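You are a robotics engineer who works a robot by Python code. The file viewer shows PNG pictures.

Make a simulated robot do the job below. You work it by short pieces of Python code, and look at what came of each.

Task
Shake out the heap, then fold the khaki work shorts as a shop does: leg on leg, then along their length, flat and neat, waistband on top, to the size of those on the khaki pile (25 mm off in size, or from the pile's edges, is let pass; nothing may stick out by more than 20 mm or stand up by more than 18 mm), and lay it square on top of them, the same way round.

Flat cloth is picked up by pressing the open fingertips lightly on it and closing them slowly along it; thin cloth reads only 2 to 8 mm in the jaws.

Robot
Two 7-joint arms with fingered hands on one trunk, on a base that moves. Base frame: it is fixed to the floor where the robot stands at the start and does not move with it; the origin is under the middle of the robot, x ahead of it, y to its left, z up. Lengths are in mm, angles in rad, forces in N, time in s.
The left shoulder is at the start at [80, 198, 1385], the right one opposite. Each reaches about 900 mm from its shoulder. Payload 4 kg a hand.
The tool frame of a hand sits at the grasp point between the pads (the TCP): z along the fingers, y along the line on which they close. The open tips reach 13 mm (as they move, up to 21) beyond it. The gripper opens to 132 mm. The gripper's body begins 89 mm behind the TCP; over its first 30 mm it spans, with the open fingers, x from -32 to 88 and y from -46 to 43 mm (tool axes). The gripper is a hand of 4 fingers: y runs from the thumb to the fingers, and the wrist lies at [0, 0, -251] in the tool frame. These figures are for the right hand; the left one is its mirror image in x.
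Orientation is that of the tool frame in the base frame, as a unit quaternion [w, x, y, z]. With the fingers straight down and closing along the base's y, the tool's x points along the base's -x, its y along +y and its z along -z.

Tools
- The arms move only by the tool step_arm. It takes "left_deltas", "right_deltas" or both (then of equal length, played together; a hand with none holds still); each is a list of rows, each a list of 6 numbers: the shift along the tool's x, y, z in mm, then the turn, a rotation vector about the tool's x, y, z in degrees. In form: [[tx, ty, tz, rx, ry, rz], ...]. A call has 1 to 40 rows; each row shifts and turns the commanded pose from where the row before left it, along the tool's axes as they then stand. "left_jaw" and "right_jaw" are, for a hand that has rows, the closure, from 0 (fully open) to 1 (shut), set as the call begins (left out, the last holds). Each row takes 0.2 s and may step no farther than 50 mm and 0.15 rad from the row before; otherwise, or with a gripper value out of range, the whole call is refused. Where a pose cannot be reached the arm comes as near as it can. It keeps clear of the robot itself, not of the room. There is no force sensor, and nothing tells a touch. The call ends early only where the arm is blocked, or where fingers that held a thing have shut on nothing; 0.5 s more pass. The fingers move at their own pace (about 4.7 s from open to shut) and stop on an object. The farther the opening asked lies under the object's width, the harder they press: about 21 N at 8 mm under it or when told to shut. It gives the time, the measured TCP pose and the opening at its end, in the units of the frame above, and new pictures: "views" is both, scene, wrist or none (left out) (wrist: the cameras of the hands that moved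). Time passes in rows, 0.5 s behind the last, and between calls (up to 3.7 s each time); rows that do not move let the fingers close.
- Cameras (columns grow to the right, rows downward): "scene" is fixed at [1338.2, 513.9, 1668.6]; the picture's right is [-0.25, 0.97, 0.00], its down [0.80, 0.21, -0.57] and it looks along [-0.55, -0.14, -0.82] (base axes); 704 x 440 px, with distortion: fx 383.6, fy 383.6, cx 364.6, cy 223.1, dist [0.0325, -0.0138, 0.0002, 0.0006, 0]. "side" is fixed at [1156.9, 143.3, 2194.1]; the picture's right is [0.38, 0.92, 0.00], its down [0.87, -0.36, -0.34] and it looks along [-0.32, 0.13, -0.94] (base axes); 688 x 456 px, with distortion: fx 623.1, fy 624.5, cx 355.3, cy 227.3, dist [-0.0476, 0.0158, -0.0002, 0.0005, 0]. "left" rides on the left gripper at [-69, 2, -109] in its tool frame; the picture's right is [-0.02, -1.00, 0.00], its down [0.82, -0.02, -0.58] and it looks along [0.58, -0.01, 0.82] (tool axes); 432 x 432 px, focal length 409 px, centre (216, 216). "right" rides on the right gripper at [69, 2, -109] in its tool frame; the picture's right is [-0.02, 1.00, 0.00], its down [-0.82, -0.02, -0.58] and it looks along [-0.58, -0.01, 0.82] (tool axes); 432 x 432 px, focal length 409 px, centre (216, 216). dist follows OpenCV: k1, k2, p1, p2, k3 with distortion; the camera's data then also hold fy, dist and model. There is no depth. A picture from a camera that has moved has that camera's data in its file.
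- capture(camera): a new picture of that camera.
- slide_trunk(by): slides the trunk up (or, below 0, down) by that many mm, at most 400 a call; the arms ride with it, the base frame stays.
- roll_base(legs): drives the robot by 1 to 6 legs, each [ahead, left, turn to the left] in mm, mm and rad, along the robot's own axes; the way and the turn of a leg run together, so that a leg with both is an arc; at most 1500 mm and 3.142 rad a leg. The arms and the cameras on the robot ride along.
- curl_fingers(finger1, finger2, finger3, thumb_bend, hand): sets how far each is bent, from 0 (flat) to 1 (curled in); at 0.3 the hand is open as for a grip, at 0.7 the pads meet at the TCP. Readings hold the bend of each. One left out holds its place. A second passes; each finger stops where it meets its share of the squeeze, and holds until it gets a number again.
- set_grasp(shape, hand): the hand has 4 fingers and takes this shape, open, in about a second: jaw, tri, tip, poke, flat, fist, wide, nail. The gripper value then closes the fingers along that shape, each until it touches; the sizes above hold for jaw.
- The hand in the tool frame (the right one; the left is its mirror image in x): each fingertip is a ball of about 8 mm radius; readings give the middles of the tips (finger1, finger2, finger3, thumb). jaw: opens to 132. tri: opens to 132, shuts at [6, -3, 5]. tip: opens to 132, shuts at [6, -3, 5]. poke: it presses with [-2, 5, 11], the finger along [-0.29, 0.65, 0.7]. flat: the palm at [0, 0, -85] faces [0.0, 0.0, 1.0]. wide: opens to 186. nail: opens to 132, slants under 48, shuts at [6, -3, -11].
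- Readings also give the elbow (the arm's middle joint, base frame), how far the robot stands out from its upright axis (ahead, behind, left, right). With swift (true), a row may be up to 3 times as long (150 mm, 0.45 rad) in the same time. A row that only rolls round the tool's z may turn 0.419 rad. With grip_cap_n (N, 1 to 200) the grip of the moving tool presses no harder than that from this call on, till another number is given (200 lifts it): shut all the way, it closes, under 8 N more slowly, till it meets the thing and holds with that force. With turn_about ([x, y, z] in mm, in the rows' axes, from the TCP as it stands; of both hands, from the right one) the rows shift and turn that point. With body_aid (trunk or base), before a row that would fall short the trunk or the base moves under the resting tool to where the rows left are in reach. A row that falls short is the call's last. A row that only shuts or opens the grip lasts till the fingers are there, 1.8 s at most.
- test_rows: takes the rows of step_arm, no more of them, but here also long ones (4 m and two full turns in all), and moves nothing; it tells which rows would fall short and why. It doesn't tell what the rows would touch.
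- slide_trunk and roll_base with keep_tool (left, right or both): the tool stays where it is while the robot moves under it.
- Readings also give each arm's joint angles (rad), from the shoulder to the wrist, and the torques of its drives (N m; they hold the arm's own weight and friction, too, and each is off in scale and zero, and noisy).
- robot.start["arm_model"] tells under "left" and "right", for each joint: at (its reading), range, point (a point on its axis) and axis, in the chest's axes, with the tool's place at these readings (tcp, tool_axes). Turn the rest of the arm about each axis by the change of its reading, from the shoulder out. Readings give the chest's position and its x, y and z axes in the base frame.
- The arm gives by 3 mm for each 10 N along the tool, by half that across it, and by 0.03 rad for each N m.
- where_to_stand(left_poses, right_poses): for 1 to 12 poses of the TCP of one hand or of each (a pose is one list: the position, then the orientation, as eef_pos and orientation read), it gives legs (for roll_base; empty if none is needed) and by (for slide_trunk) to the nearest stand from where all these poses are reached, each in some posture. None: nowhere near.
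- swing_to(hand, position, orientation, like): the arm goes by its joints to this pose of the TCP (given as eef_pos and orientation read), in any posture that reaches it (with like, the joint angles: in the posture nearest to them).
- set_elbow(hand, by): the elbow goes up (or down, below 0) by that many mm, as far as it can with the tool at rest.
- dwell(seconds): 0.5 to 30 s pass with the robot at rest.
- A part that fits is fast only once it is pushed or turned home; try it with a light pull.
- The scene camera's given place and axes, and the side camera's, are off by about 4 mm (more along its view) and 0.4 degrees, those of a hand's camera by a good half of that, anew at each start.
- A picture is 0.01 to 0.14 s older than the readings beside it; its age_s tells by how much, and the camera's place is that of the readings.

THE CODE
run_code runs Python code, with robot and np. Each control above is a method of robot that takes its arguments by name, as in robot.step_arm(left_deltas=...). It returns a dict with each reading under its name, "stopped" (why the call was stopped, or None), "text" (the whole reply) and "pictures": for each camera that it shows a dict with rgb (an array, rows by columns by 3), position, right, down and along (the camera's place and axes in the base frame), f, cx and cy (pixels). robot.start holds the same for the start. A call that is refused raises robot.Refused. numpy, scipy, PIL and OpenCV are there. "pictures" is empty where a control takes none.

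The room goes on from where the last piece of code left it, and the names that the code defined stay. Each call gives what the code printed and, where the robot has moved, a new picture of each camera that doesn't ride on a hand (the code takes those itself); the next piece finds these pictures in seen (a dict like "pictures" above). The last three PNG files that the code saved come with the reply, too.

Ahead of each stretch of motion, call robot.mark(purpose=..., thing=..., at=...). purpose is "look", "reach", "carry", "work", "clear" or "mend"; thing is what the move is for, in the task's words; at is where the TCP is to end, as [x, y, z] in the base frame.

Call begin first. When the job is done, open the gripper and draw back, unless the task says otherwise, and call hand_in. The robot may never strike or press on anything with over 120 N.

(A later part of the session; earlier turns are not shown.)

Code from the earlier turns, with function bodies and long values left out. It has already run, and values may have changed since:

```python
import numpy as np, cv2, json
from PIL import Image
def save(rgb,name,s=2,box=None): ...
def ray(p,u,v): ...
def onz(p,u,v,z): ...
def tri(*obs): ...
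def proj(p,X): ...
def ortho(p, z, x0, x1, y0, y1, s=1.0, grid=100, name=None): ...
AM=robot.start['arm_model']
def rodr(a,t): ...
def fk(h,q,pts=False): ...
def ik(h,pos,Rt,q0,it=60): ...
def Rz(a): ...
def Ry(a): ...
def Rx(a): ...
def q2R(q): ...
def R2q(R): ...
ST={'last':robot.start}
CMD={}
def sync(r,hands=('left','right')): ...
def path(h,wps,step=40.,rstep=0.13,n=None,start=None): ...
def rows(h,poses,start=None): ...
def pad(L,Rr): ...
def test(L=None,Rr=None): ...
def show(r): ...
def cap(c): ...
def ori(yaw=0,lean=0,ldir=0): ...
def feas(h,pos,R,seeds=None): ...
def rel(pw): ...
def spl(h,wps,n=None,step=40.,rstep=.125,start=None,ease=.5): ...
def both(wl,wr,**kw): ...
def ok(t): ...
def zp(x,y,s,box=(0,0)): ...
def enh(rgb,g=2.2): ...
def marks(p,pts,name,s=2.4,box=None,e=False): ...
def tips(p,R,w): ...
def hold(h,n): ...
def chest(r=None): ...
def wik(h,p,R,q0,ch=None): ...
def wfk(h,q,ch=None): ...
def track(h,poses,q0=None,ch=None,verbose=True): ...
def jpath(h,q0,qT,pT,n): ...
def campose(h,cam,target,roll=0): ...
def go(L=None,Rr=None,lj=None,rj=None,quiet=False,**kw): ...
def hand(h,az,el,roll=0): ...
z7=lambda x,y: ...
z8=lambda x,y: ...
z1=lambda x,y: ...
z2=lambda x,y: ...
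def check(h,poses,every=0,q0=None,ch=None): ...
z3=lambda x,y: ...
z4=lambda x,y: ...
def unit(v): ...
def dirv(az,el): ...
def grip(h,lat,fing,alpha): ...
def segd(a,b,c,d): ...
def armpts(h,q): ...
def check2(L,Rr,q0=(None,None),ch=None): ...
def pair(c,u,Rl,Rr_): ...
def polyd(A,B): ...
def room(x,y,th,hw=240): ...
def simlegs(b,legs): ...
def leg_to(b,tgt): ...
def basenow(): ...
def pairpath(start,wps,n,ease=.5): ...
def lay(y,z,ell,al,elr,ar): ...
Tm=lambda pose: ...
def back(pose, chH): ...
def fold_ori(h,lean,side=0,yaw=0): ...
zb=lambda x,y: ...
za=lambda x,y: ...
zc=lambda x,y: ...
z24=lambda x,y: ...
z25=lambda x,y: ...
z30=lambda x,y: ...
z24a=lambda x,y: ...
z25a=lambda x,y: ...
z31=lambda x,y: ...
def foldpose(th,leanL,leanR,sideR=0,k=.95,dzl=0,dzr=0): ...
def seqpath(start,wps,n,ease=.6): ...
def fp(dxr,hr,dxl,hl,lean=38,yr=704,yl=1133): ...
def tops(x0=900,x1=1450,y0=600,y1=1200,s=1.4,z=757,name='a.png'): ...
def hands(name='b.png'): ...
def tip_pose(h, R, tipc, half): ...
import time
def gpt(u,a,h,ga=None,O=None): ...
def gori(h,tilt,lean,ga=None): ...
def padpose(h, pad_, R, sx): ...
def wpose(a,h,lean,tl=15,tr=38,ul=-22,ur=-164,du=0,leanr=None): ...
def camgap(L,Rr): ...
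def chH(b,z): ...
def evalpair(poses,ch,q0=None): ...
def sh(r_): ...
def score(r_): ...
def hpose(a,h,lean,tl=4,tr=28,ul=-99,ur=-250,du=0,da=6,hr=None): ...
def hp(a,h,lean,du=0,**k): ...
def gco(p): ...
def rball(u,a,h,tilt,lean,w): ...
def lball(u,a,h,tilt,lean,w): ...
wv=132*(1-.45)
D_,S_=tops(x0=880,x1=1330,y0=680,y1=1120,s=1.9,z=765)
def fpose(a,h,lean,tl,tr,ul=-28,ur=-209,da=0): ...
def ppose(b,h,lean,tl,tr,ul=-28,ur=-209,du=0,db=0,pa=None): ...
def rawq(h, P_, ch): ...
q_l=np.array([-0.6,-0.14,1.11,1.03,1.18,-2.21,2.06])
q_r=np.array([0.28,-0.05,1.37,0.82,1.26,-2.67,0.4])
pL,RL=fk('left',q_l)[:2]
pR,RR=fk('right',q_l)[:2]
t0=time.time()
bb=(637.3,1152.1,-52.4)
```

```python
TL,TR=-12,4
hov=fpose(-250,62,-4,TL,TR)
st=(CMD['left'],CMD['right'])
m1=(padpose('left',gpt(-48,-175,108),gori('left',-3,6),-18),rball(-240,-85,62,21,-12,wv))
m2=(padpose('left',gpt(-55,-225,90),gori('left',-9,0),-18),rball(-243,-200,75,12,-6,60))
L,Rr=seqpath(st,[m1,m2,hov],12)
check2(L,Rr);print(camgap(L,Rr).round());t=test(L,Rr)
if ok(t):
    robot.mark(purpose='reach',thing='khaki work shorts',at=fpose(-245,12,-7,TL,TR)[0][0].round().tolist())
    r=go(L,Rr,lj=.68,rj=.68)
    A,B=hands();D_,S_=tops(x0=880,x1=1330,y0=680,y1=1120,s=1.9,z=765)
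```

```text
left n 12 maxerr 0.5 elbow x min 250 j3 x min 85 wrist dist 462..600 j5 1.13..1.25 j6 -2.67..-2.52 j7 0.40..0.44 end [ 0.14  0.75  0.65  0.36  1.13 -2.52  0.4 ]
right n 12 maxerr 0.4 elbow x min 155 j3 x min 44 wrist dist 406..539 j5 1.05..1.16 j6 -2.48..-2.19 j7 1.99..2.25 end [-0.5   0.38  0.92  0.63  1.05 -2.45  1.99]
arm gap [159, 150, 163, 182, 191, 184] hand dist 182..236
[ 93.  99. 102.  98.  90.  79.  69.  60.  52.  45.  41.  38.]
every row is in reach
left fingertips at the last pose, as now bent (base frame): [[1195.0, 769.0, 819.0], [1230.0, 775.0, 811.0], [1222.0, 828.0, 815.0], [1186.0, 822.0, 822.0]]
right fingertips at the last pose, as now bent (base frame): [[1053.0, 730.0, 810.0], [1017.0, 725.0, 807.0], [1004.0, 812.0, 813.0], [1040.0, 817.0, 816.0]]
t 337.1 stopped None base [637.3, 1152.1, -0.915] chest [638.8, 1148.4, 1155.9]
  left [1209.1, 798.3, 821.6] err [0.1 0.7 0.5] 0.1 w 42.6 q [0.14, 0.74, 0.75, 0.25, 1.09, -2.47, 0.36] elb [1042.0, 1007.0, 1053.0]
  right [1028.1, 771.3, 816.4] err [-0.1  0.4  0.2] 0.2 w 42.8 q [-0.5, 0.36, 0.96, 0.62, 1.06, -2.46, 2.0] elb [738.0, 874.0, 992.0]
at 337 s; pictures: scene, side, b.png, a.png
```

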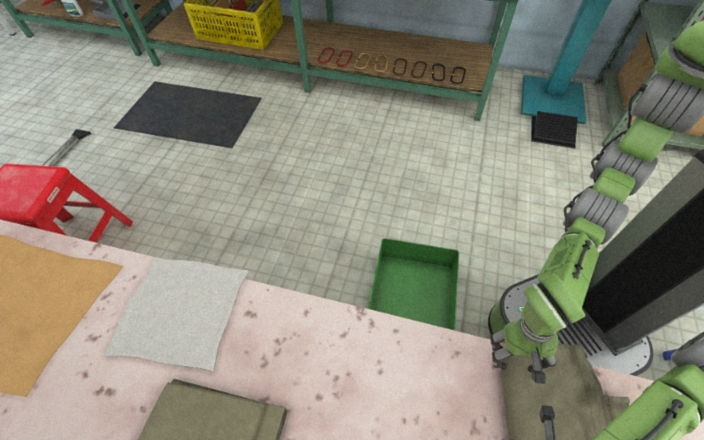

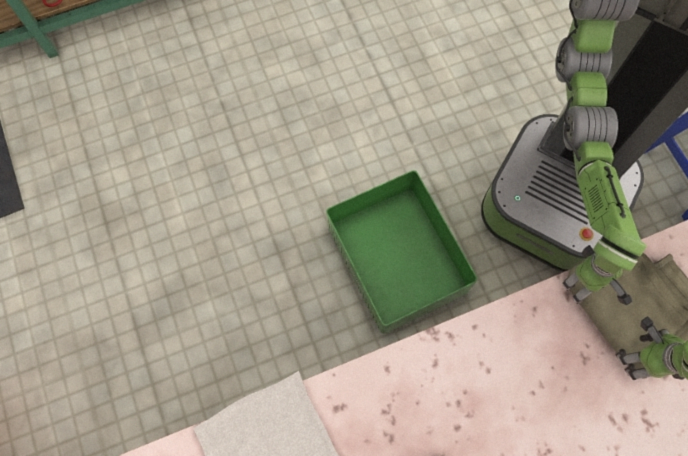

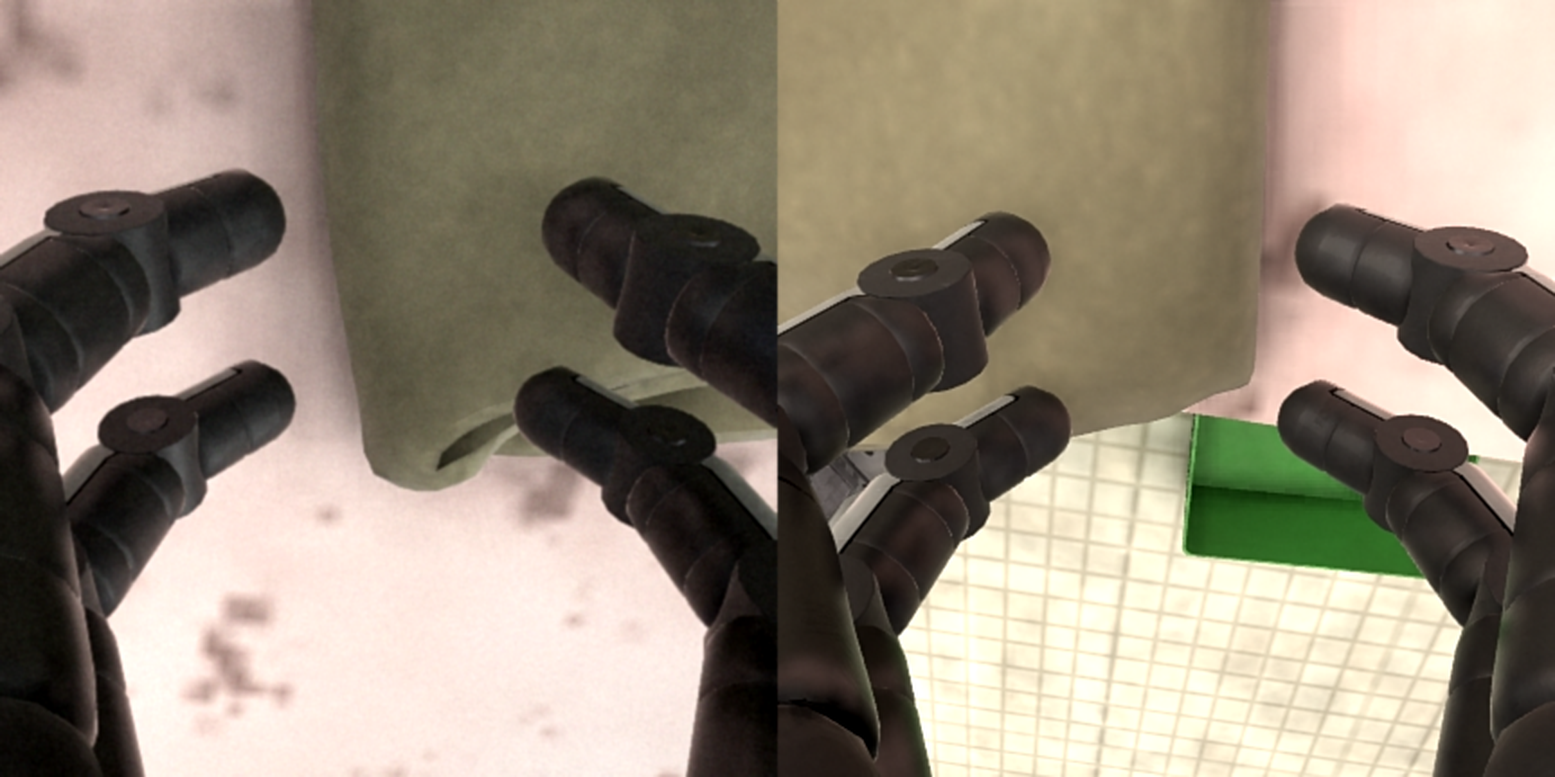

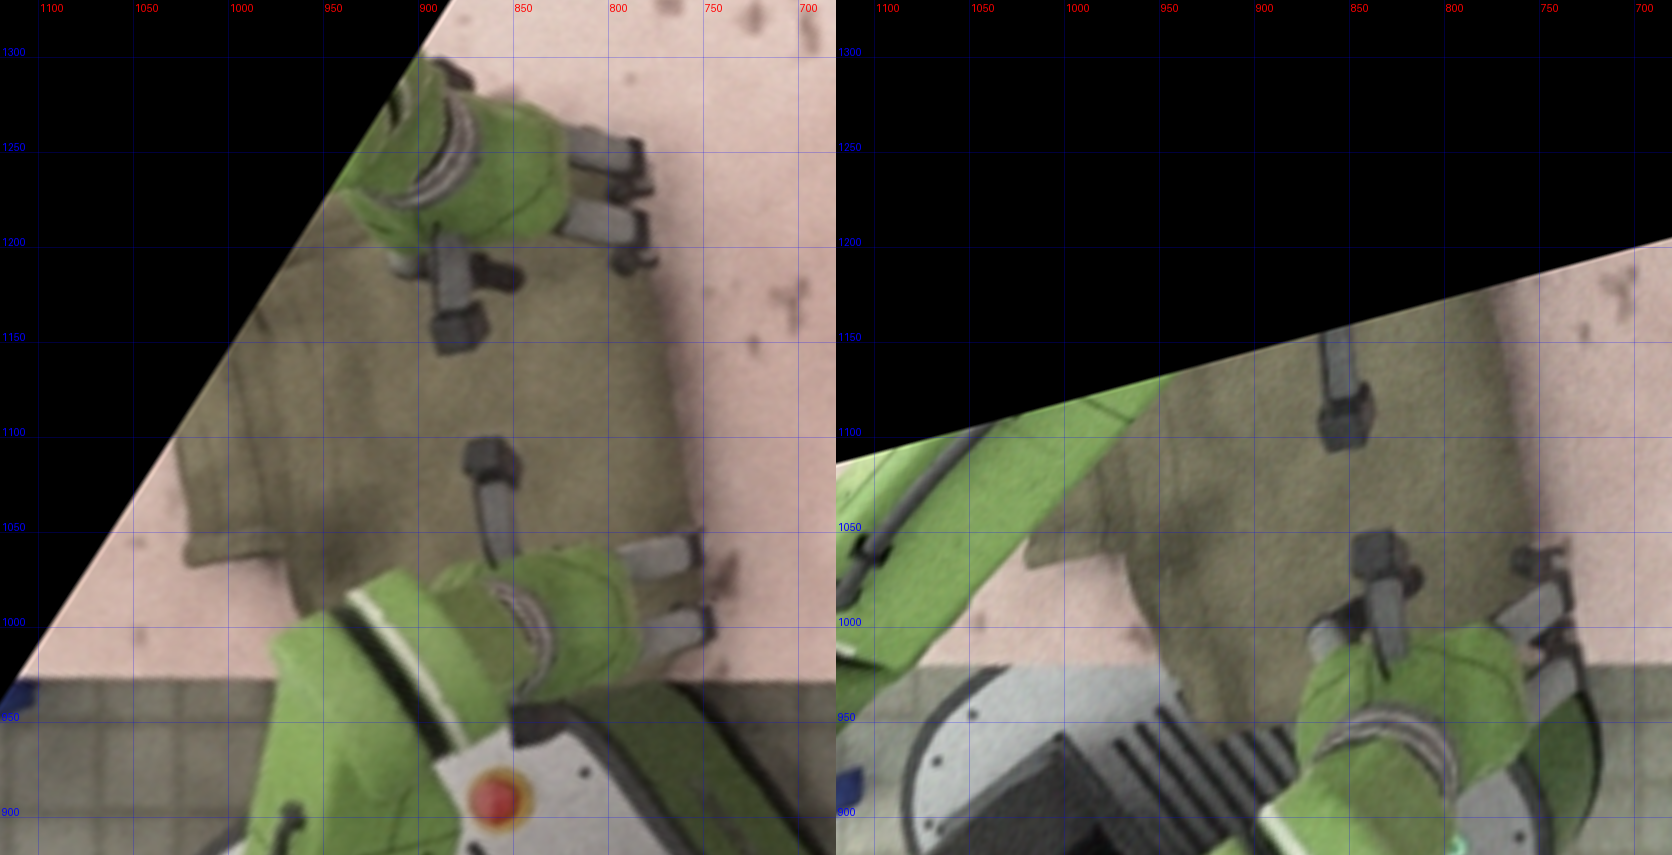

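```python
for z in (758,768,778,788):
    print(z,'L',[onz(A,*zp(x,y,1.8),z).round(0).tolist() for x,y in [(312,5),(322,150),(332,270),(352,380),(365,450),(375,475),(420,490),(440,467)]])
    print(z,'R',[onz(B,*zp(x-777.6,y,1.8),z).round(0).tolist() for x,y in [(1270,5),(1264,170),(1258,290),(1251,383)]])
# rays of the earlier side picture (read off at z=760)
C=np.array(D_['position'])
for p in [(1140,770),(1180,779),(1220,790),(1250,801),(1263,815),(1250,830),(992,749),(1040,753)]:
    p=np.array([*p,760.]);print(p[:2],[((C+(p-C)*(z-C[2])/(760-C[2]))[:2]-[0,2.5]).round(0).tolist() for z in (758,768,778,788)])
save(enh(A['rgb'],2),'a.png',4,(130,120,400,320))
```

```text
758 L [[1154.0, 775.0, 758.0], [1185.0, 781.0, 758.0], [1213.0, 788.0, 758.0], [1242.0, 798.0, 758.0], [1263.0, 805.0, 758.0], [1271.0, 809.0, 758.0], [1274.0, 823.0, 758.0], [1265.0, 827.0, 758.0]]
758 R [[1080.0, 760.0, 758.0], [1047.0, 755.0, 758.0], [1017.0, 751.0, 758.0], [990.0, 747.0, 758.0]]
768 L [[1155.0, 775.0, 768.0], [1184.0, 781.0, 768.0], [1210.0, 788.0, 768.0], [1238.0, 797.0, 768.0], [1258.0, 803.0, 768.0], [1265.0, 807.0, 768.0], [1268.0, 820.0, 768.0], [1260.0, 824.0, 768.0]]
768 R [[1081.0, 761.0, 768.0], [1050.0, 756.0, 768.0], [1022.0, 752.0, 768.0], [996.0, 749.0, 768.0]]
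778 L [[1156.0, 776.0, 778.0], [1183.0, 781.0, 778.0], [1208.0, 787.0, 778.0], [1234.0, 796.0, 778.0], [1252.0, 802.0, 778.0], [1259.0, 806.0, 778.0], [1262.0, 818.0, 778.0], [1255.0, 822.0, 778.0]]
778 R [[1081.0, 761.0, 778.0], [1052.0, 757.0, 778.0], [1026.0, 753.0, 778.0], [1002.0, 750.0, 778.0]]
788 L [[1156.0, 776.0, 788.0], [1182.0, 781.0, 788.0], [1205.0, 787.0, 788.0], [1230.0, 795.0, 788.0], [1247.0, 801.0, 788.0], [1254.0, 804.0, 788.0], [1256.0, 816.0, 788.0], [1249.0, 819.0, 788.0]]
788 R [[1082.0, 762.0, 788.0], [1055.0, 758.0, 788.0], [1030.0, 754.0, 788.0], [1008.0, 751.0, 788.0]]
[1140.  770.] [[1140.0, 768.0], [1140.0, 764.0], [1140.0, 760.0], [1140.0, 755.0]]
[1180.  779.] [[1180.0, 777.0], [1180.0, 773.0], [1180.0, 769.0], [1180.0, 764.0]]
[1220.  790.] [[1220.0, 788.0], [1220.0, 784.0], [1219.0, 779.0], [1219.0, 775.0]]
[1250.  801.] [[1250.0, 799.0], [1249.0, 795.0], [1249.0, 790.0], [1248.0, 786.0]]
[1263.  815.] [[1263.0, 813.0], [1262.0, 809.0], [1262.0, 804.0], [1261.0, 799.0]]
[1250.  830.] [[1250.0, 828.0], [1249.0, 824.0], [1249.0, 819.0], [1248.0, 814.0]]
[992. 749.] [[992.0, 747.0], [993.0, 743.0], [994.0, 739.0], [995.0, 735.0]]
[1040.  753.] [[1040.0, 751.0], [1041.0, 747.0], [1041.0, 743.0], [1042.0, 739.0]]
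at 337 s; pictures: a.png
```

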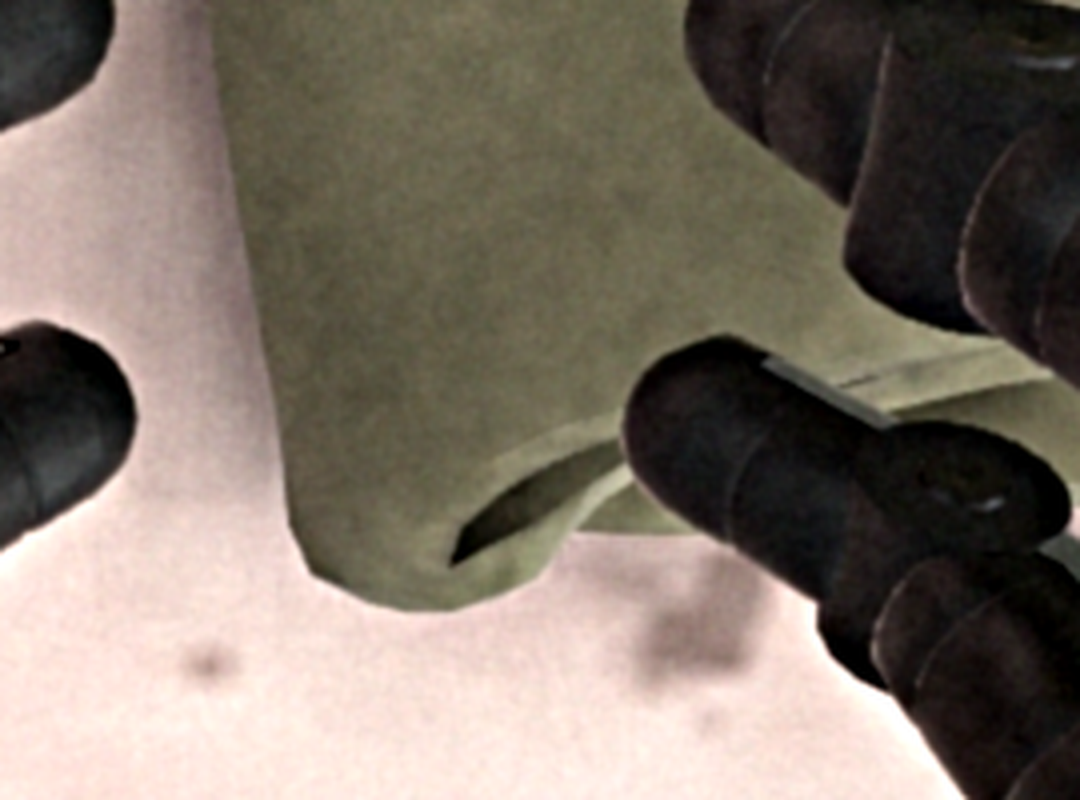

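```python
def gp(al,ar,hl,hr,lean): return fpose(al,hl,lean,TL,TR)[0],fpose(ar,hr,lean,TL,TR)[1]
G4=gp(-242,-249,11.5,14,-6.5)
L,Rr=seqpath((CMD['left'],CMD['right']),[gp(-246,-252,34,34,-6.5),G4],7)
check2(L,Rr);t=test(L,Rr)
if ok(t):
    r=go(L,Rr)
    for h in('left','right'):
        R=CMD[h][1];print(h,[gco(np.array(r[h+'_eef_pos'])+R@np.array(t_)).tolist() for t_ in r[h+'_fingertips']])
    A,B=hands()
```

```text
left n 7 maxerr 0.2 elbow x min 361 j3 x min 192 wrist dist 600..610 j5 0.99..1.08 j6 -2.45..-2.37 j7 0.28..0.35 end [ 0.14  0.76  0.56  0.32  0.99 -2.37  0.28]
right n 7 maxerr 0.1 elbow x min 283 j3 x min 132 wrist dist 540..553 j5 1.00..1.05 j6 -2.44..-2.33 j7 1.89..1.98 end [-0.49  0.38  0.81  0.65  1.   -2.33  1.89]
arm gap [183, 183, 183, 183] hand dist 182..182
every row is in reach
left fingertips at the last pose, as now bent (base frame): [[1194.0, 775.0, 767.0], [1229.0, 781.0, 759.0], [1220.0, 838.0, 766.0], [1185.0, 831.0, 773.0]]
right fingertips at the last pose, as now bent (base frame): [[1050.0, 746.0, 761.0], [1015.0, 741.0, 759.0], [1006.0, 798.0, 765.0], [1042.0, 803.0, 768.0]]
t 338.9 stopped None base [637.4, 1152.1, -0.915] chest [638.4, 1148.6, 1156.0]
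  left [1208.6, 805.5, 771.9] err [0.8 0.4 1.3] 0.2 w 42.6 q [0.14, 0.76, 0.59, 0.3, 0.99, -2.37, 0.28] elb [1044.0, 1004.0, 1031.0]
  right [1028.4, 772.0, 770.1] err [0.3 0.3 1.9] 0.1 w 42.9 q [-0.49, 0.38, 0.83, 0.63, 1.0, -2.33, 1.89] elb [737.0, 870.0, 974.0]
left [[-62.0, -271.0, 768.0], [-27.0, -271.0, 760.0], [-27.0, -214.0, 767.0], [-63.0, -213.0, 774.0]]
right [[-209.0, -278.0, 763.0], [-244.0, -277.0, 761.0], [-245.0, -220.0, 767.0], [-209.0, -220.0, 770.0]]
at 339 s; pictures: scene, side, b.png
```

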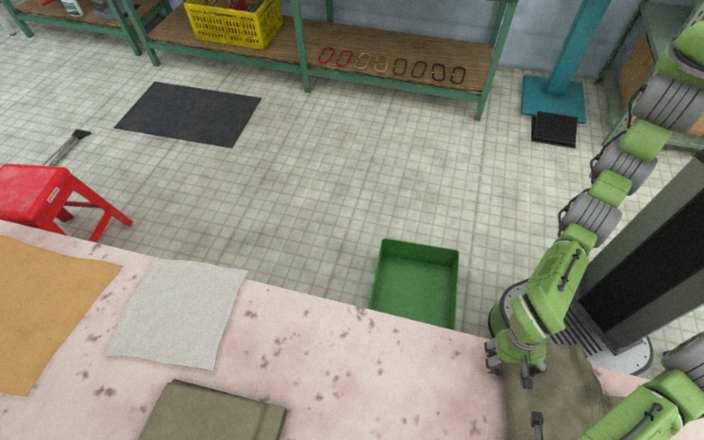

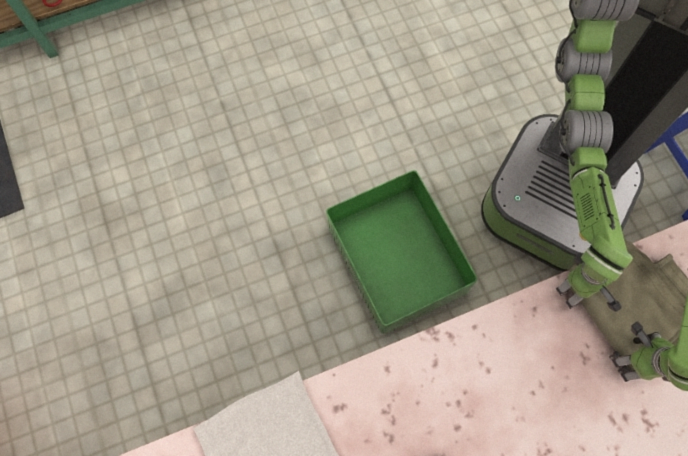

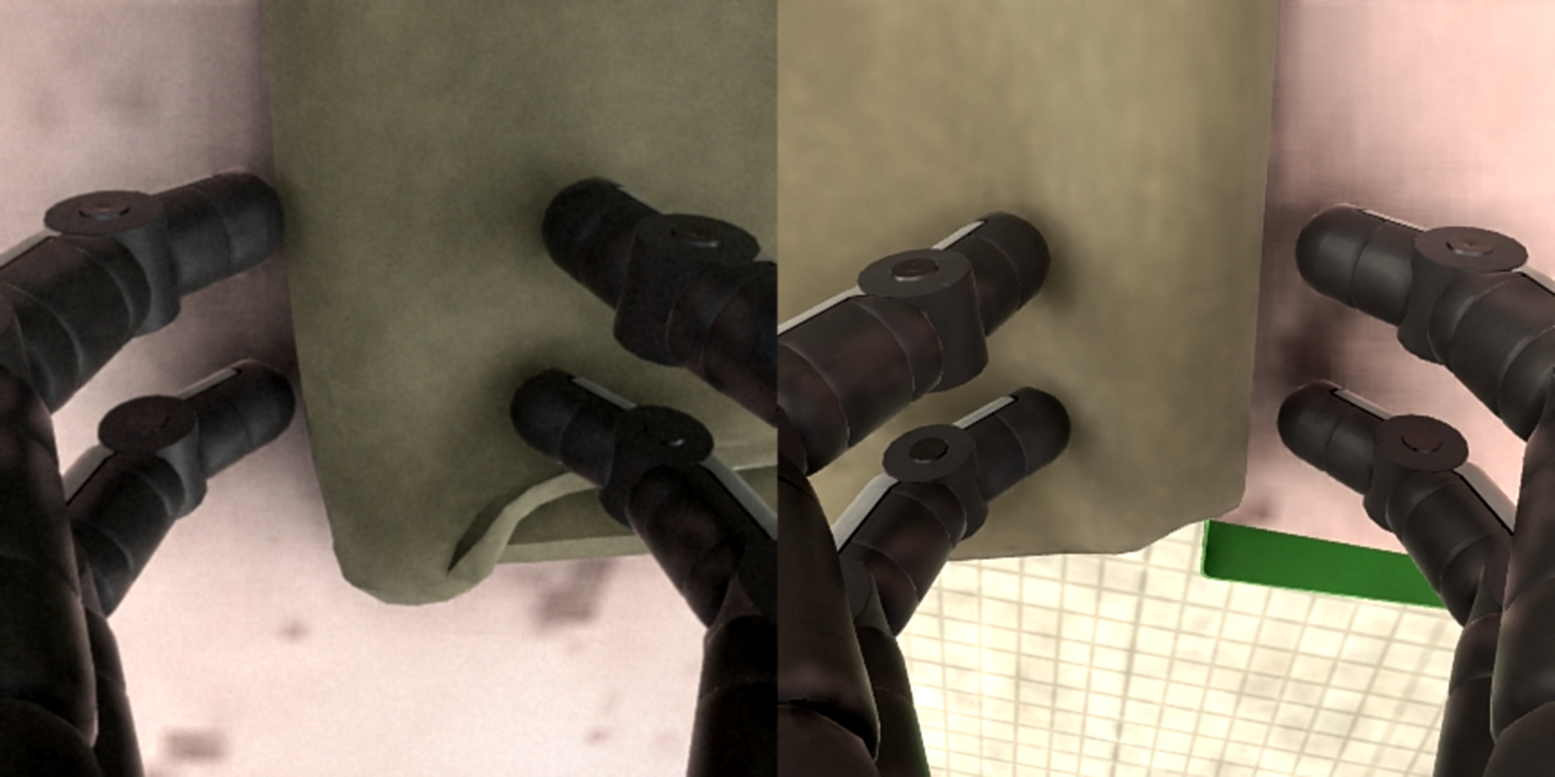

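```python
robot.mark(purpose='carry',thing='khaki work shorts',at=ppose(25,22,25,TL,TR)[0][0].round().tolist())
a0=(fpose(-242,10.5,-7,TL,TR)[0],fpose(-248,12,-8.5,TL,TR)[1])
a1=(fpose(-241,12.5,-4,TL,TR)[0],fpose(-247,14,-5,TL,TR)[1])
L=path('left',[(*a0[0],1),(*a0[0],3),(*a1[0],5),(*a1[0],3)]);Rr=path('right',[(*a0[1],1),(*a0[1],3),(*a1[1],5),(*a1[1],3)])
r=go(L,Rr,lj=1,rj=1)
print(r['left_fingertips'],r['right_fingertips'])
A,B=hands('c.png')
```

```text
t 341.8 stopped None base [637.3, 1152.1, -0.915] chest [637.7, 1149.1, 1156.0]
  left [1206.7, 806.4, 773.9] err [-0.9 -0.1  2.3] 0.2 w 3.4 q [0.15, 0.67, 0.67, 0.34, 1.02, -2.37, 0.27] elb [1039.0, 1014.0, 1022.0]
  right [1028.5, 773.9, 771.7] err [0.8 0.1 3.5] 0.2 w 6.1 q [-0.5, 0.36, 0.84, 0.65, 0.97, -2.33, 1.89] elb [736.0, 874.0, 972.0]
[[-17.7, 7.0, 6.1], [17.7, 1.2, 2.1], [18.1, -17.7, 3.4], [-18.7, -9.0, 6.4]] [[18.2, 9.2, 6.6], [-18.1, 7.1, 5.4], [-18.8, -12.1, 3.7], [18.1, -11.7, 5.6]]
at 342 s; pictures: scene, side, c.png
```

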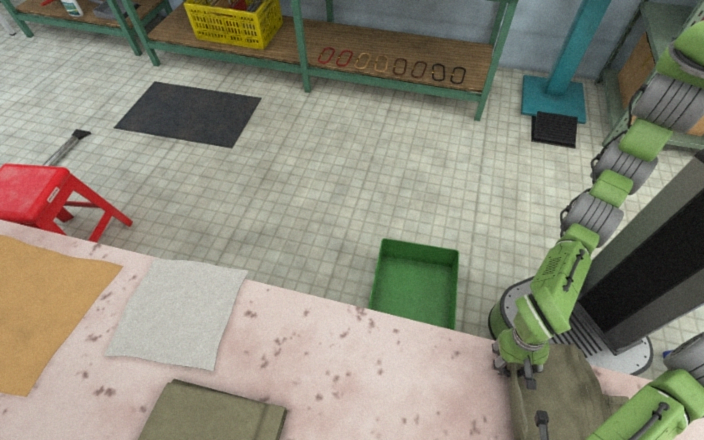

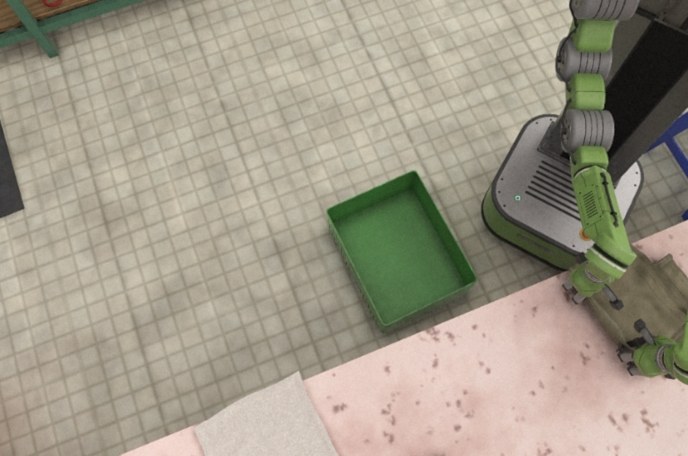

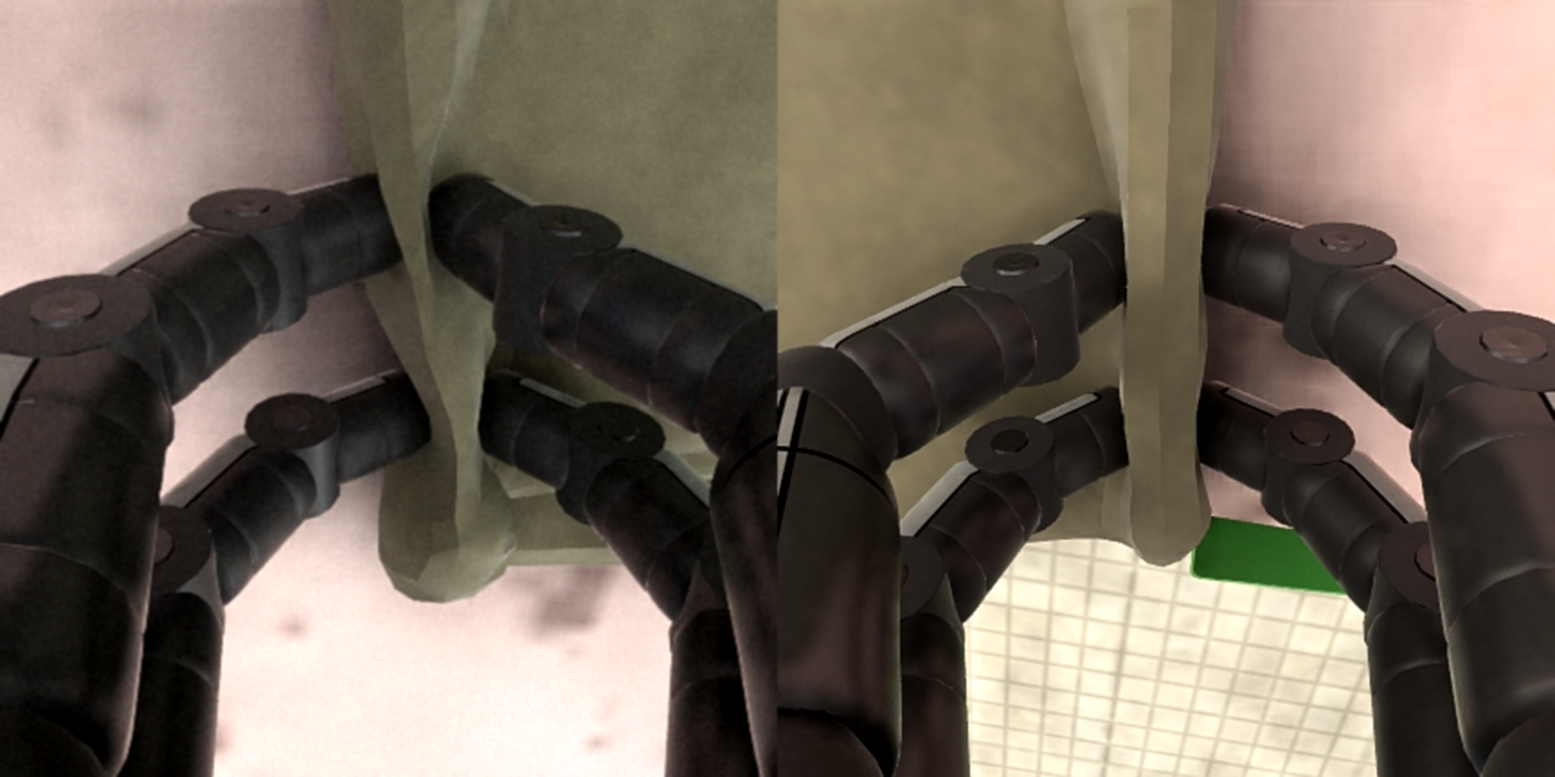

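```python
def fq(a,h,lean,da=-6): return fpose(a,h,lean,TL,TR,da=da)
L,Rr=seqpath((CMD['left'],CMD['right']),[fq(-232,64,0)],5)
r=go(L,Rr)
print(r['left_fingertips'],r['right_fingertips'])
A,B=hands();D_,S_=tops(x0=880,x1=1330,y0=680,y1=1120,s=1.9,z=765)
save(enh(D_['rgb'],1.6),'c.png',8,(545,230,688,400))
```

```text
t 343.4 stopped None base [637.3, 1152.1, -0.915] chest [638.8, 1148.6, 1155.9]
  left [1205.2, 816.2, 822.3] err [-1.   0.2 -0.8] 0.5 w 3.4 q [0.18, 0.55, 0.96, 0.29, 1.15, -2.49, 0.35] elb [1031.0, 1032.0, 1038.0]
  right [1026.4, 783.5, 818.8] err [0.  0.5 0.6] 0.2 w 5.9 q [-0.55, 0.28, 1.03, 0.65, 0.98, -2.45, 2.01] elb [730.0, 888.0, 987.0]
[[-17.7, 7.0, 6.1], [17.8, 2.4, 3.4], [18.1, -17.7, 3.4], [-18.7, -9.0, 6.4]] [[18.2, 9.2, 6.6], [-18.1, 7.1, 5.4], [-18.8, -12.1, 3.7], [18.1, -11.7, 5.6]]
at 343 s; pictures: scene, side, b.png, a.png, c.png
```

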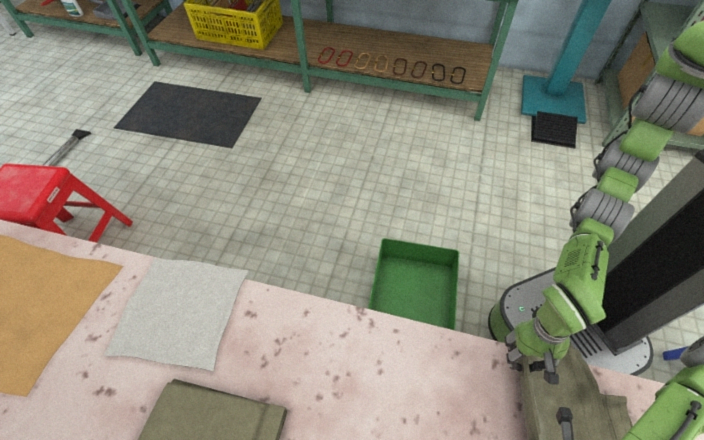

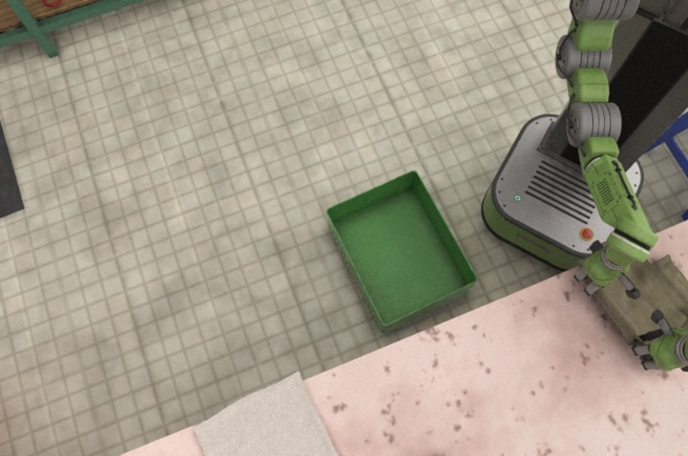

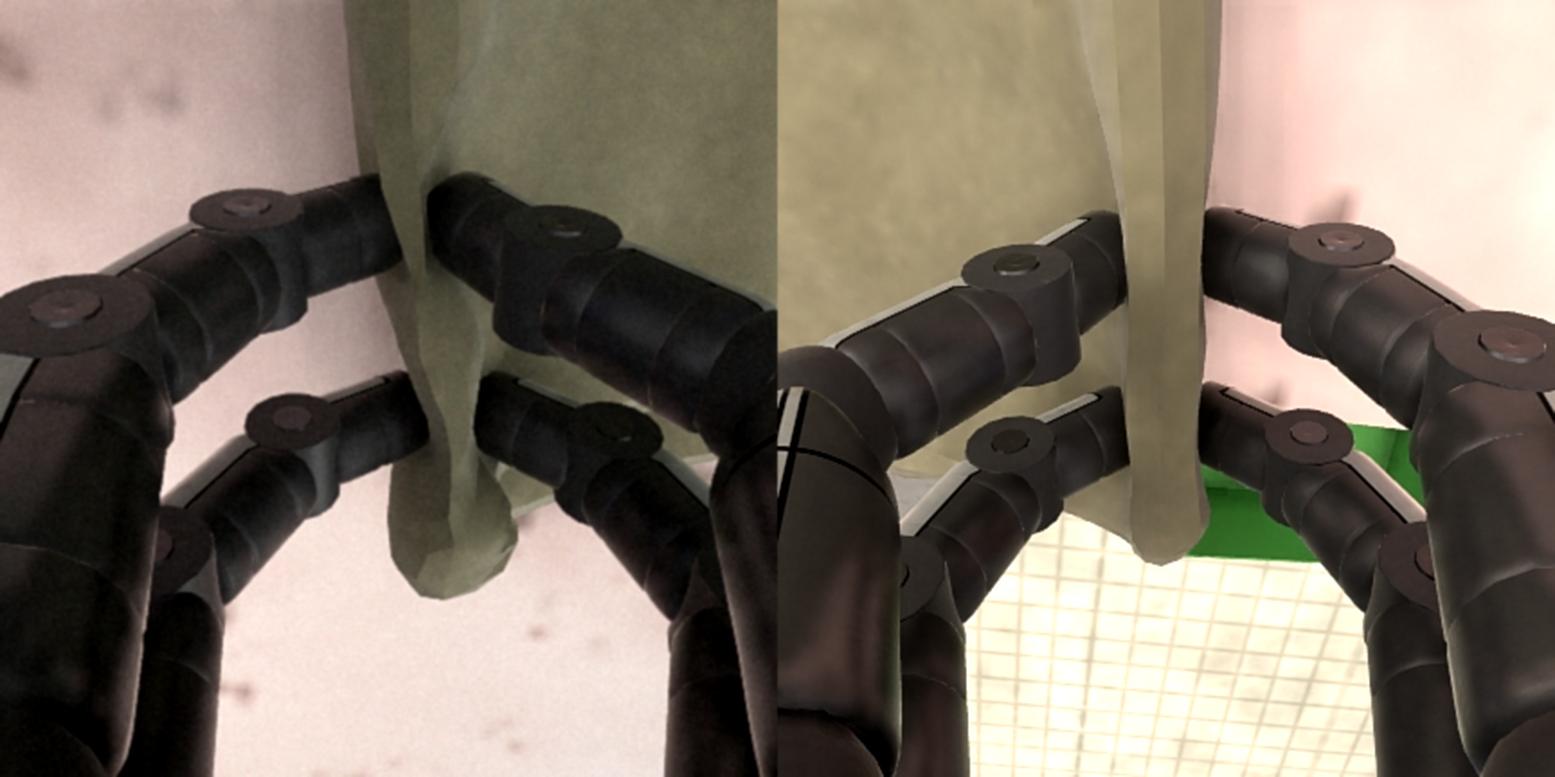

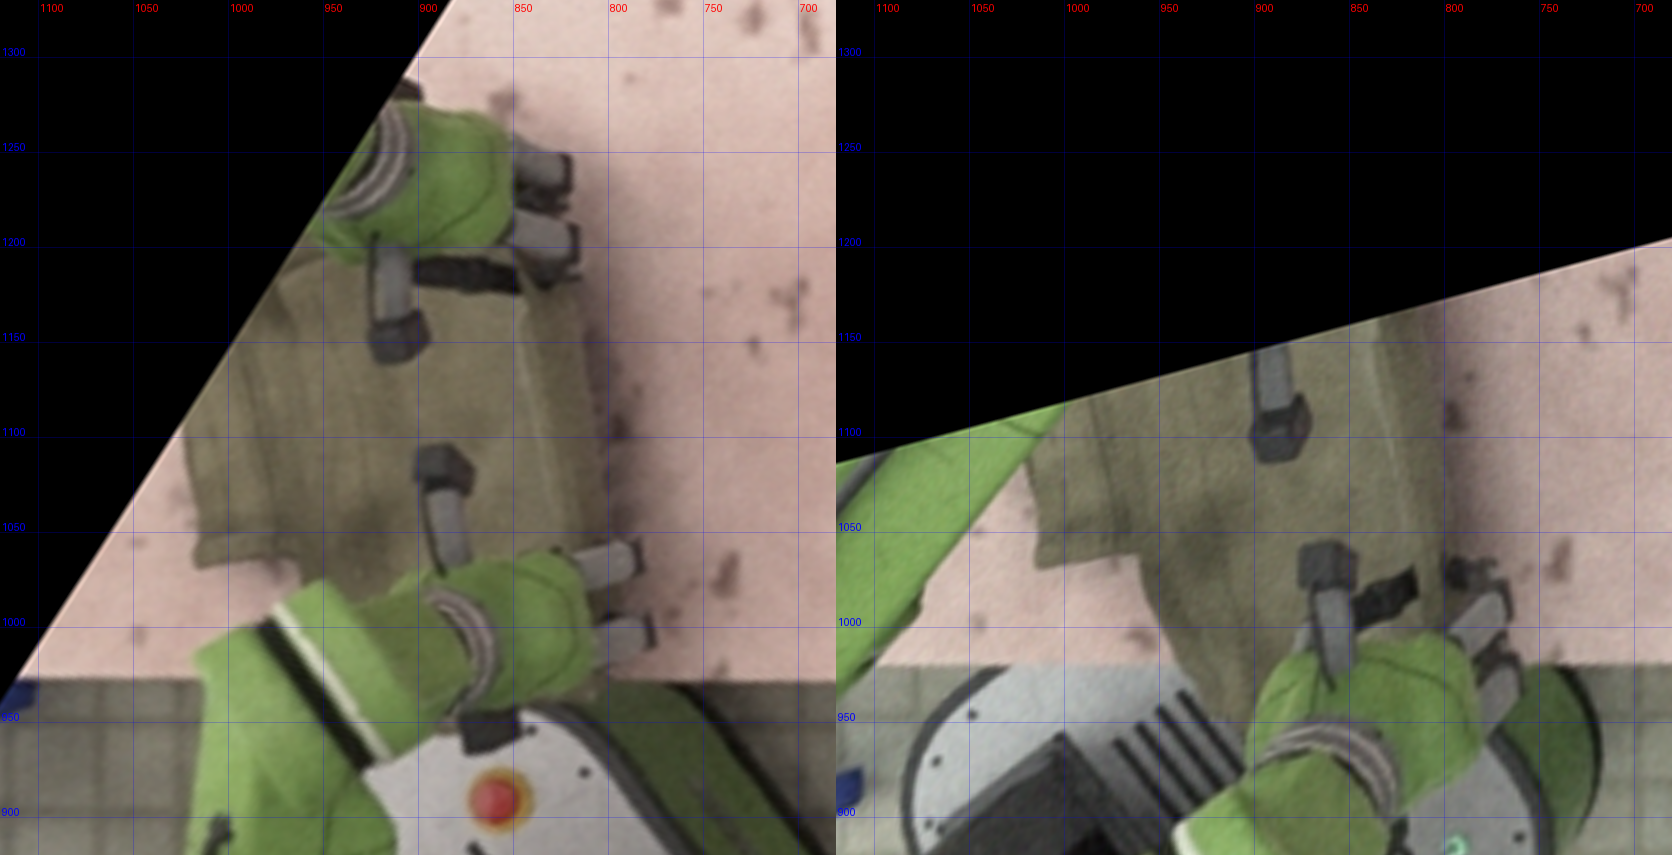

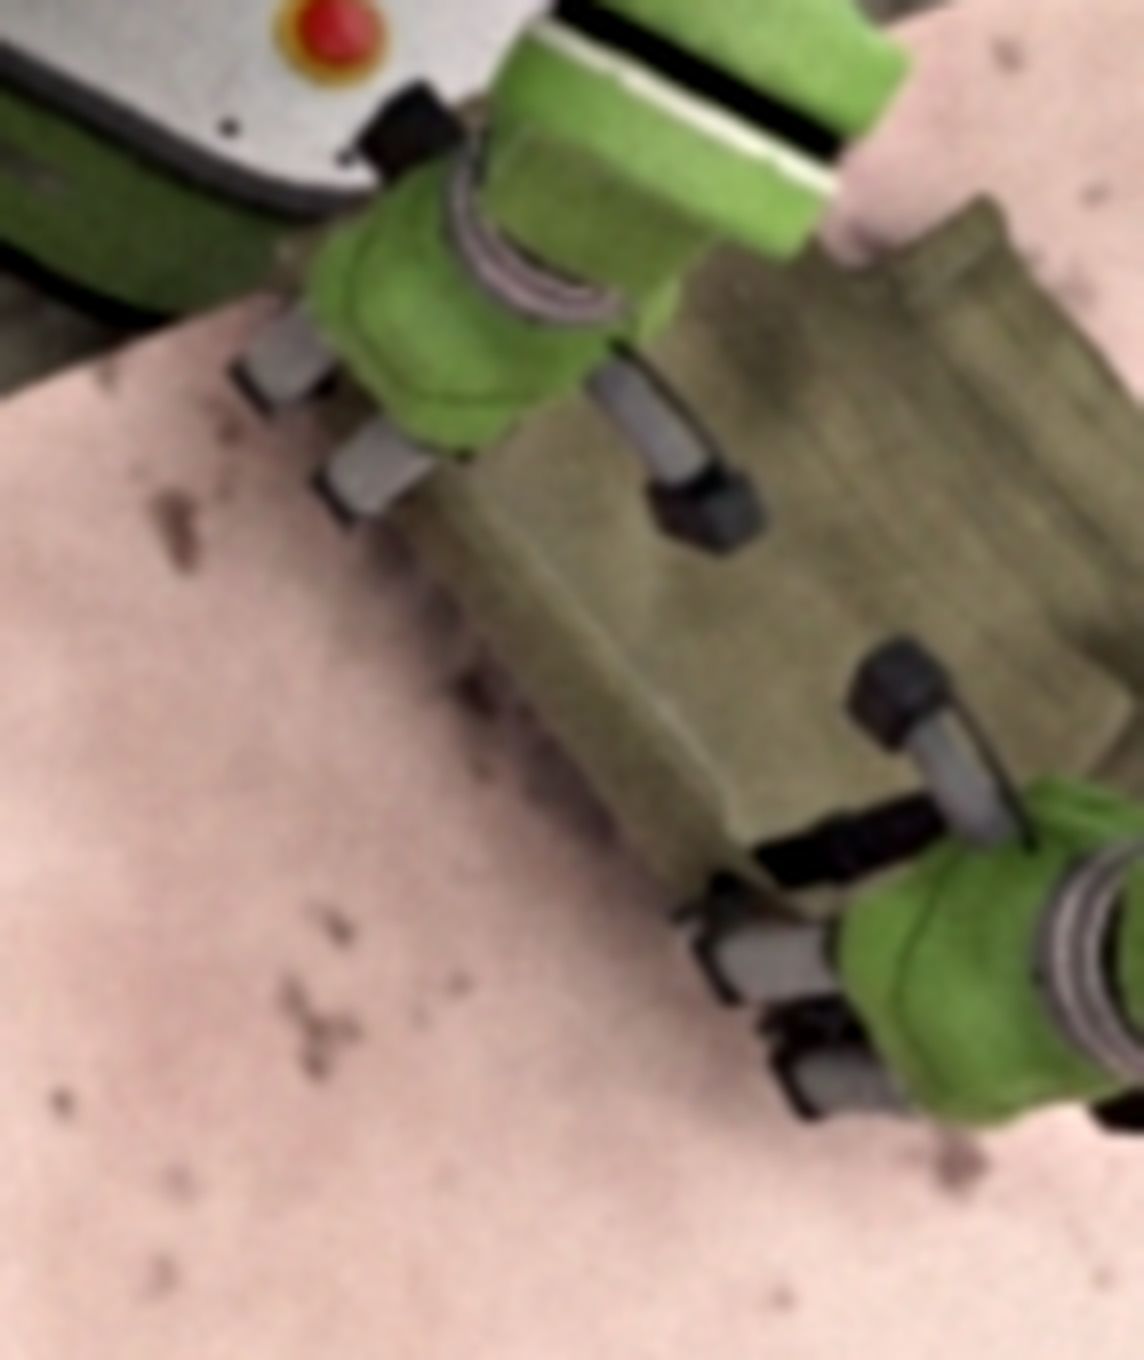

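```python
for cand in ([fq(-200,150,16),fq(-160,240,34),fq(-135,300,44)],[fq(-215,150,16),fq(-195,240,34),fq(-180,300,44)]):
    L,Rr=seqpath((CMD['left'],CMD['right']),cand,12)
    QL,QR=check2(L,Rr);print([(int(fk('left',q,True)[2][2][0]),int(fk('left',q,True)[2][3][0]),round(float(q[2]),2)) for q in QL][-3:]);t=test(L,Rr)
```

```text
left n 12 maxerr 0.4 elbow x min 208 j3 x min 74 wrist dist 397..555 j5 1.20..2.17 j6 -2.82..-2.51 j7 0.35..0.63 end [ 0.63 -0.03  1.64  0.81  2.17 -2.82  0.63]
right n 12 maxerr 0.5 elbow x min 168 j3 x min 95 wrist dist 451..511 j5 0.37..0.96 j6 -2.84..-2.48 j7 2.05..2.34 end [-1.11  0.24  1.45  0.64  0.37 -2.84  2.31]
arm gap [183, 183, 183, 178, 178, 180] hand dist 182..183
[(74, 214, 1.64), (74, 211, 1.64), (74, 208, 1.64)]
every row is in reach
left fingertips at the last pose, as now bent (base frame): [[1173.0, 910.0, 1061.0], [1208.0, 915.0, 1054.0], [1206.0, 929.0, 1040.0], [1170.0, 920.0, 1050.0]]
right fingertips at the last pose, as now bent (base frame): [[1031.0, 874.0, 1056.0], [995.0, 869.0, 1054.0], [993.0, 884.0, 1041.0], [1028.0, 890.0, 1042.0]]
left n 12 maxerr 0.3 elbow x min 225 j3 x min 85 wrist dist 418..556 j5 1.19..1.88 j6 -2.57..-2.51 j7 0.31..0.41 end [ 0.53  0.05  1.64  0.67  1.88 -2.57  0.41]
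right n 12 maxerr 0.5 elbow x min 194 j3 x min 101 wrist dist 454..512 j5 0.37..0.96 j6 -2.82..-2.48 j7 2.04..2.21 end [-1.01  0.31  1.26  0.85  0.37 -2.82  2.17]
arm gap [183, 183, 183, 183, 183, 183] hand dist 182..183
[(86, 230, 1.64), (86, 228, 1.64), (85, 225, 1.64)]
every row is in reach
left fingertips at the last pose, as now bent (base frame): [[1180.0, 865.0, 1061.0], [1215.0, 870.0, 1054.0], [1213.0, 884.0, 1040.0], [1177.0, 876.0, 1050.0]]
right fingertips at the last pose, as now bent (base frame): [[1037.0, 830.0, 1056.0], [1002.0, 825.0, 1054.0], [1000.0, 839.0, 1041.0], [1035.0, 846.0, 1042.0]]
at 343 s; pictures: scene, side
```

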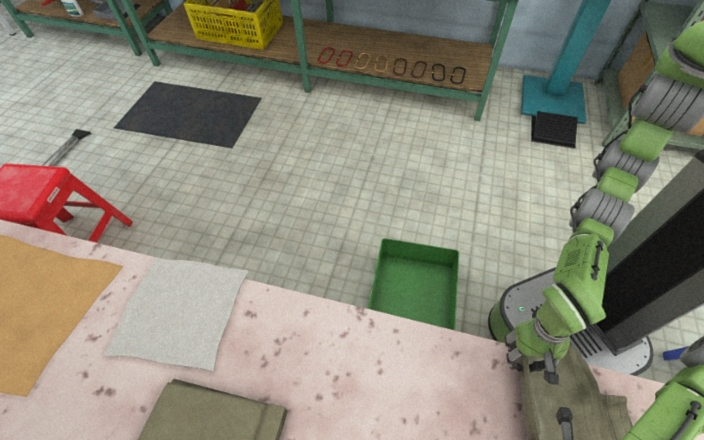

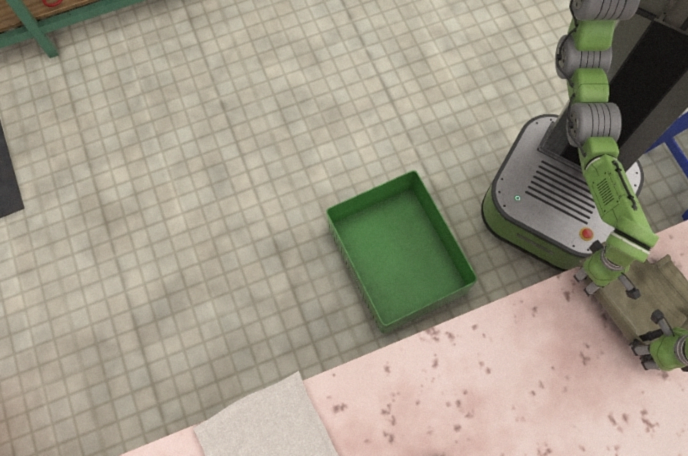

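```python
for nm,px in dict(pedal=[(532,141),(576,145)],stand=[(523,114),(585,122)],shelf=[(477,118),(307,91)],mat=[(232,146),(261,98),(115,127)],red=[(131,224),(93,241)]).items():
    print(nm,[onz(S_,u,v,0).round(0)[:2].tolist() for u,v in px])
cand=[fq(-218,110,10),fq(-200,160,24)]
L,Rr=seqpath((CMD['left'],CMD['right']),cand,6)
QL,QR=check2(L,Rr);t=test(L,Rr)
if ok(t):
    r=go(L,Rr,quiet=True)
    if not r['stopped']:
        r=robot.slide_trunk(by=165);ST['last']=r;sync(r);show(r)
    print(r['left_fingertips'],r['right_fingertips'])
    A,B=hands();D_=cap('side');S_=cap('scene')
    save(enh(D_['rgb'],1.4),'a.png',5,(520,180,688,420));save(enh(S_['rgb'],1.4),'c.png',5,(470,260,704,440))
```

```text
pedal [[-633.0, 1062.0], [-662.0, 1319.0]]
stand [[-876.0, 1001.0], [-892.0, 1382.0]]
shelf [[-763.0, 716.0], [-749.0, -444.0]]
mat [[-126.0, -708.0], [-597.0, -720.0], [-91.0, -1489.0]]
red [[538.0, -959.0], [678.0, -1082.0]]
left n 6 maxerr 0.0 elbow x min 249 j3 x min 92 wrist dist 466..554 j5 1.20..1.47 j6 -2.53..-2.49 j7 0.28..0.35 end [ 0.36  0.09  1.49  0.5   1.47 -2.49  0.28]
right n 6 maxerr 0.4 elbow x min 214 j3 x min 95 wrist dist 463..511 j5 0.66..0.95 j6 -2.62..-2.48 j7 2.04..2.17 end [-0.81  0.15  1.23  0.83  0.66 -2.62  2.17]
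arm gap [183, 183, 183] hand dist 182..182
every row is in reach
left fingertips at the last pose, as now bent (base frame): [[1184.0, 842.0, 921.0], [1219.0, 849.0, 914.0], [1216.0, 868.0, 906.0], [1180.0, 856.0, 913.0]]
right fingertips at the last pose, as now bent (base frame): [[1041.0, 809.0, 914.0], [1005.0, 804.0, 911.0], [1002.0, 822.0, 905.0], [1038.0, 828.0, 906.0]]
t 347.7 stopped None base [637.3, 1152.1, -0.915] chest [639.4, 1148.8, 1318.4]
  left [1200.6, 851.1, 1082.3] err [0. 0. 0.] 0.0 w 3.2 q [0.36, 0.08, 1.53, 0.46, 1.45, -2.48, 0.27] elb [993.0, 1111.0, 1194.0]
  right [1021.9, 816.5, 1078.8] err [0. 0. 0.] 0.0 w 5.9 q [-0.81, 0.13, 1.28, 0.79, 0.65, -2.6, 2.14] elb [718.0, 945.0, 1160.0]
[[-17.7, 7.0, 6.1], [17.8, 2.4, 3.4], [17.9, -17.2, 2.8], [-19.8, -8.4, 6.2]] [[18.2, 9.2, 6.6], [-17.7, 7.7, 6.4], [-18.5, -11.5, 3.6], [18.4, -11.7, 4.7]]
at 349 s; pictures: scene, side, b.png, a.png, c.png
```

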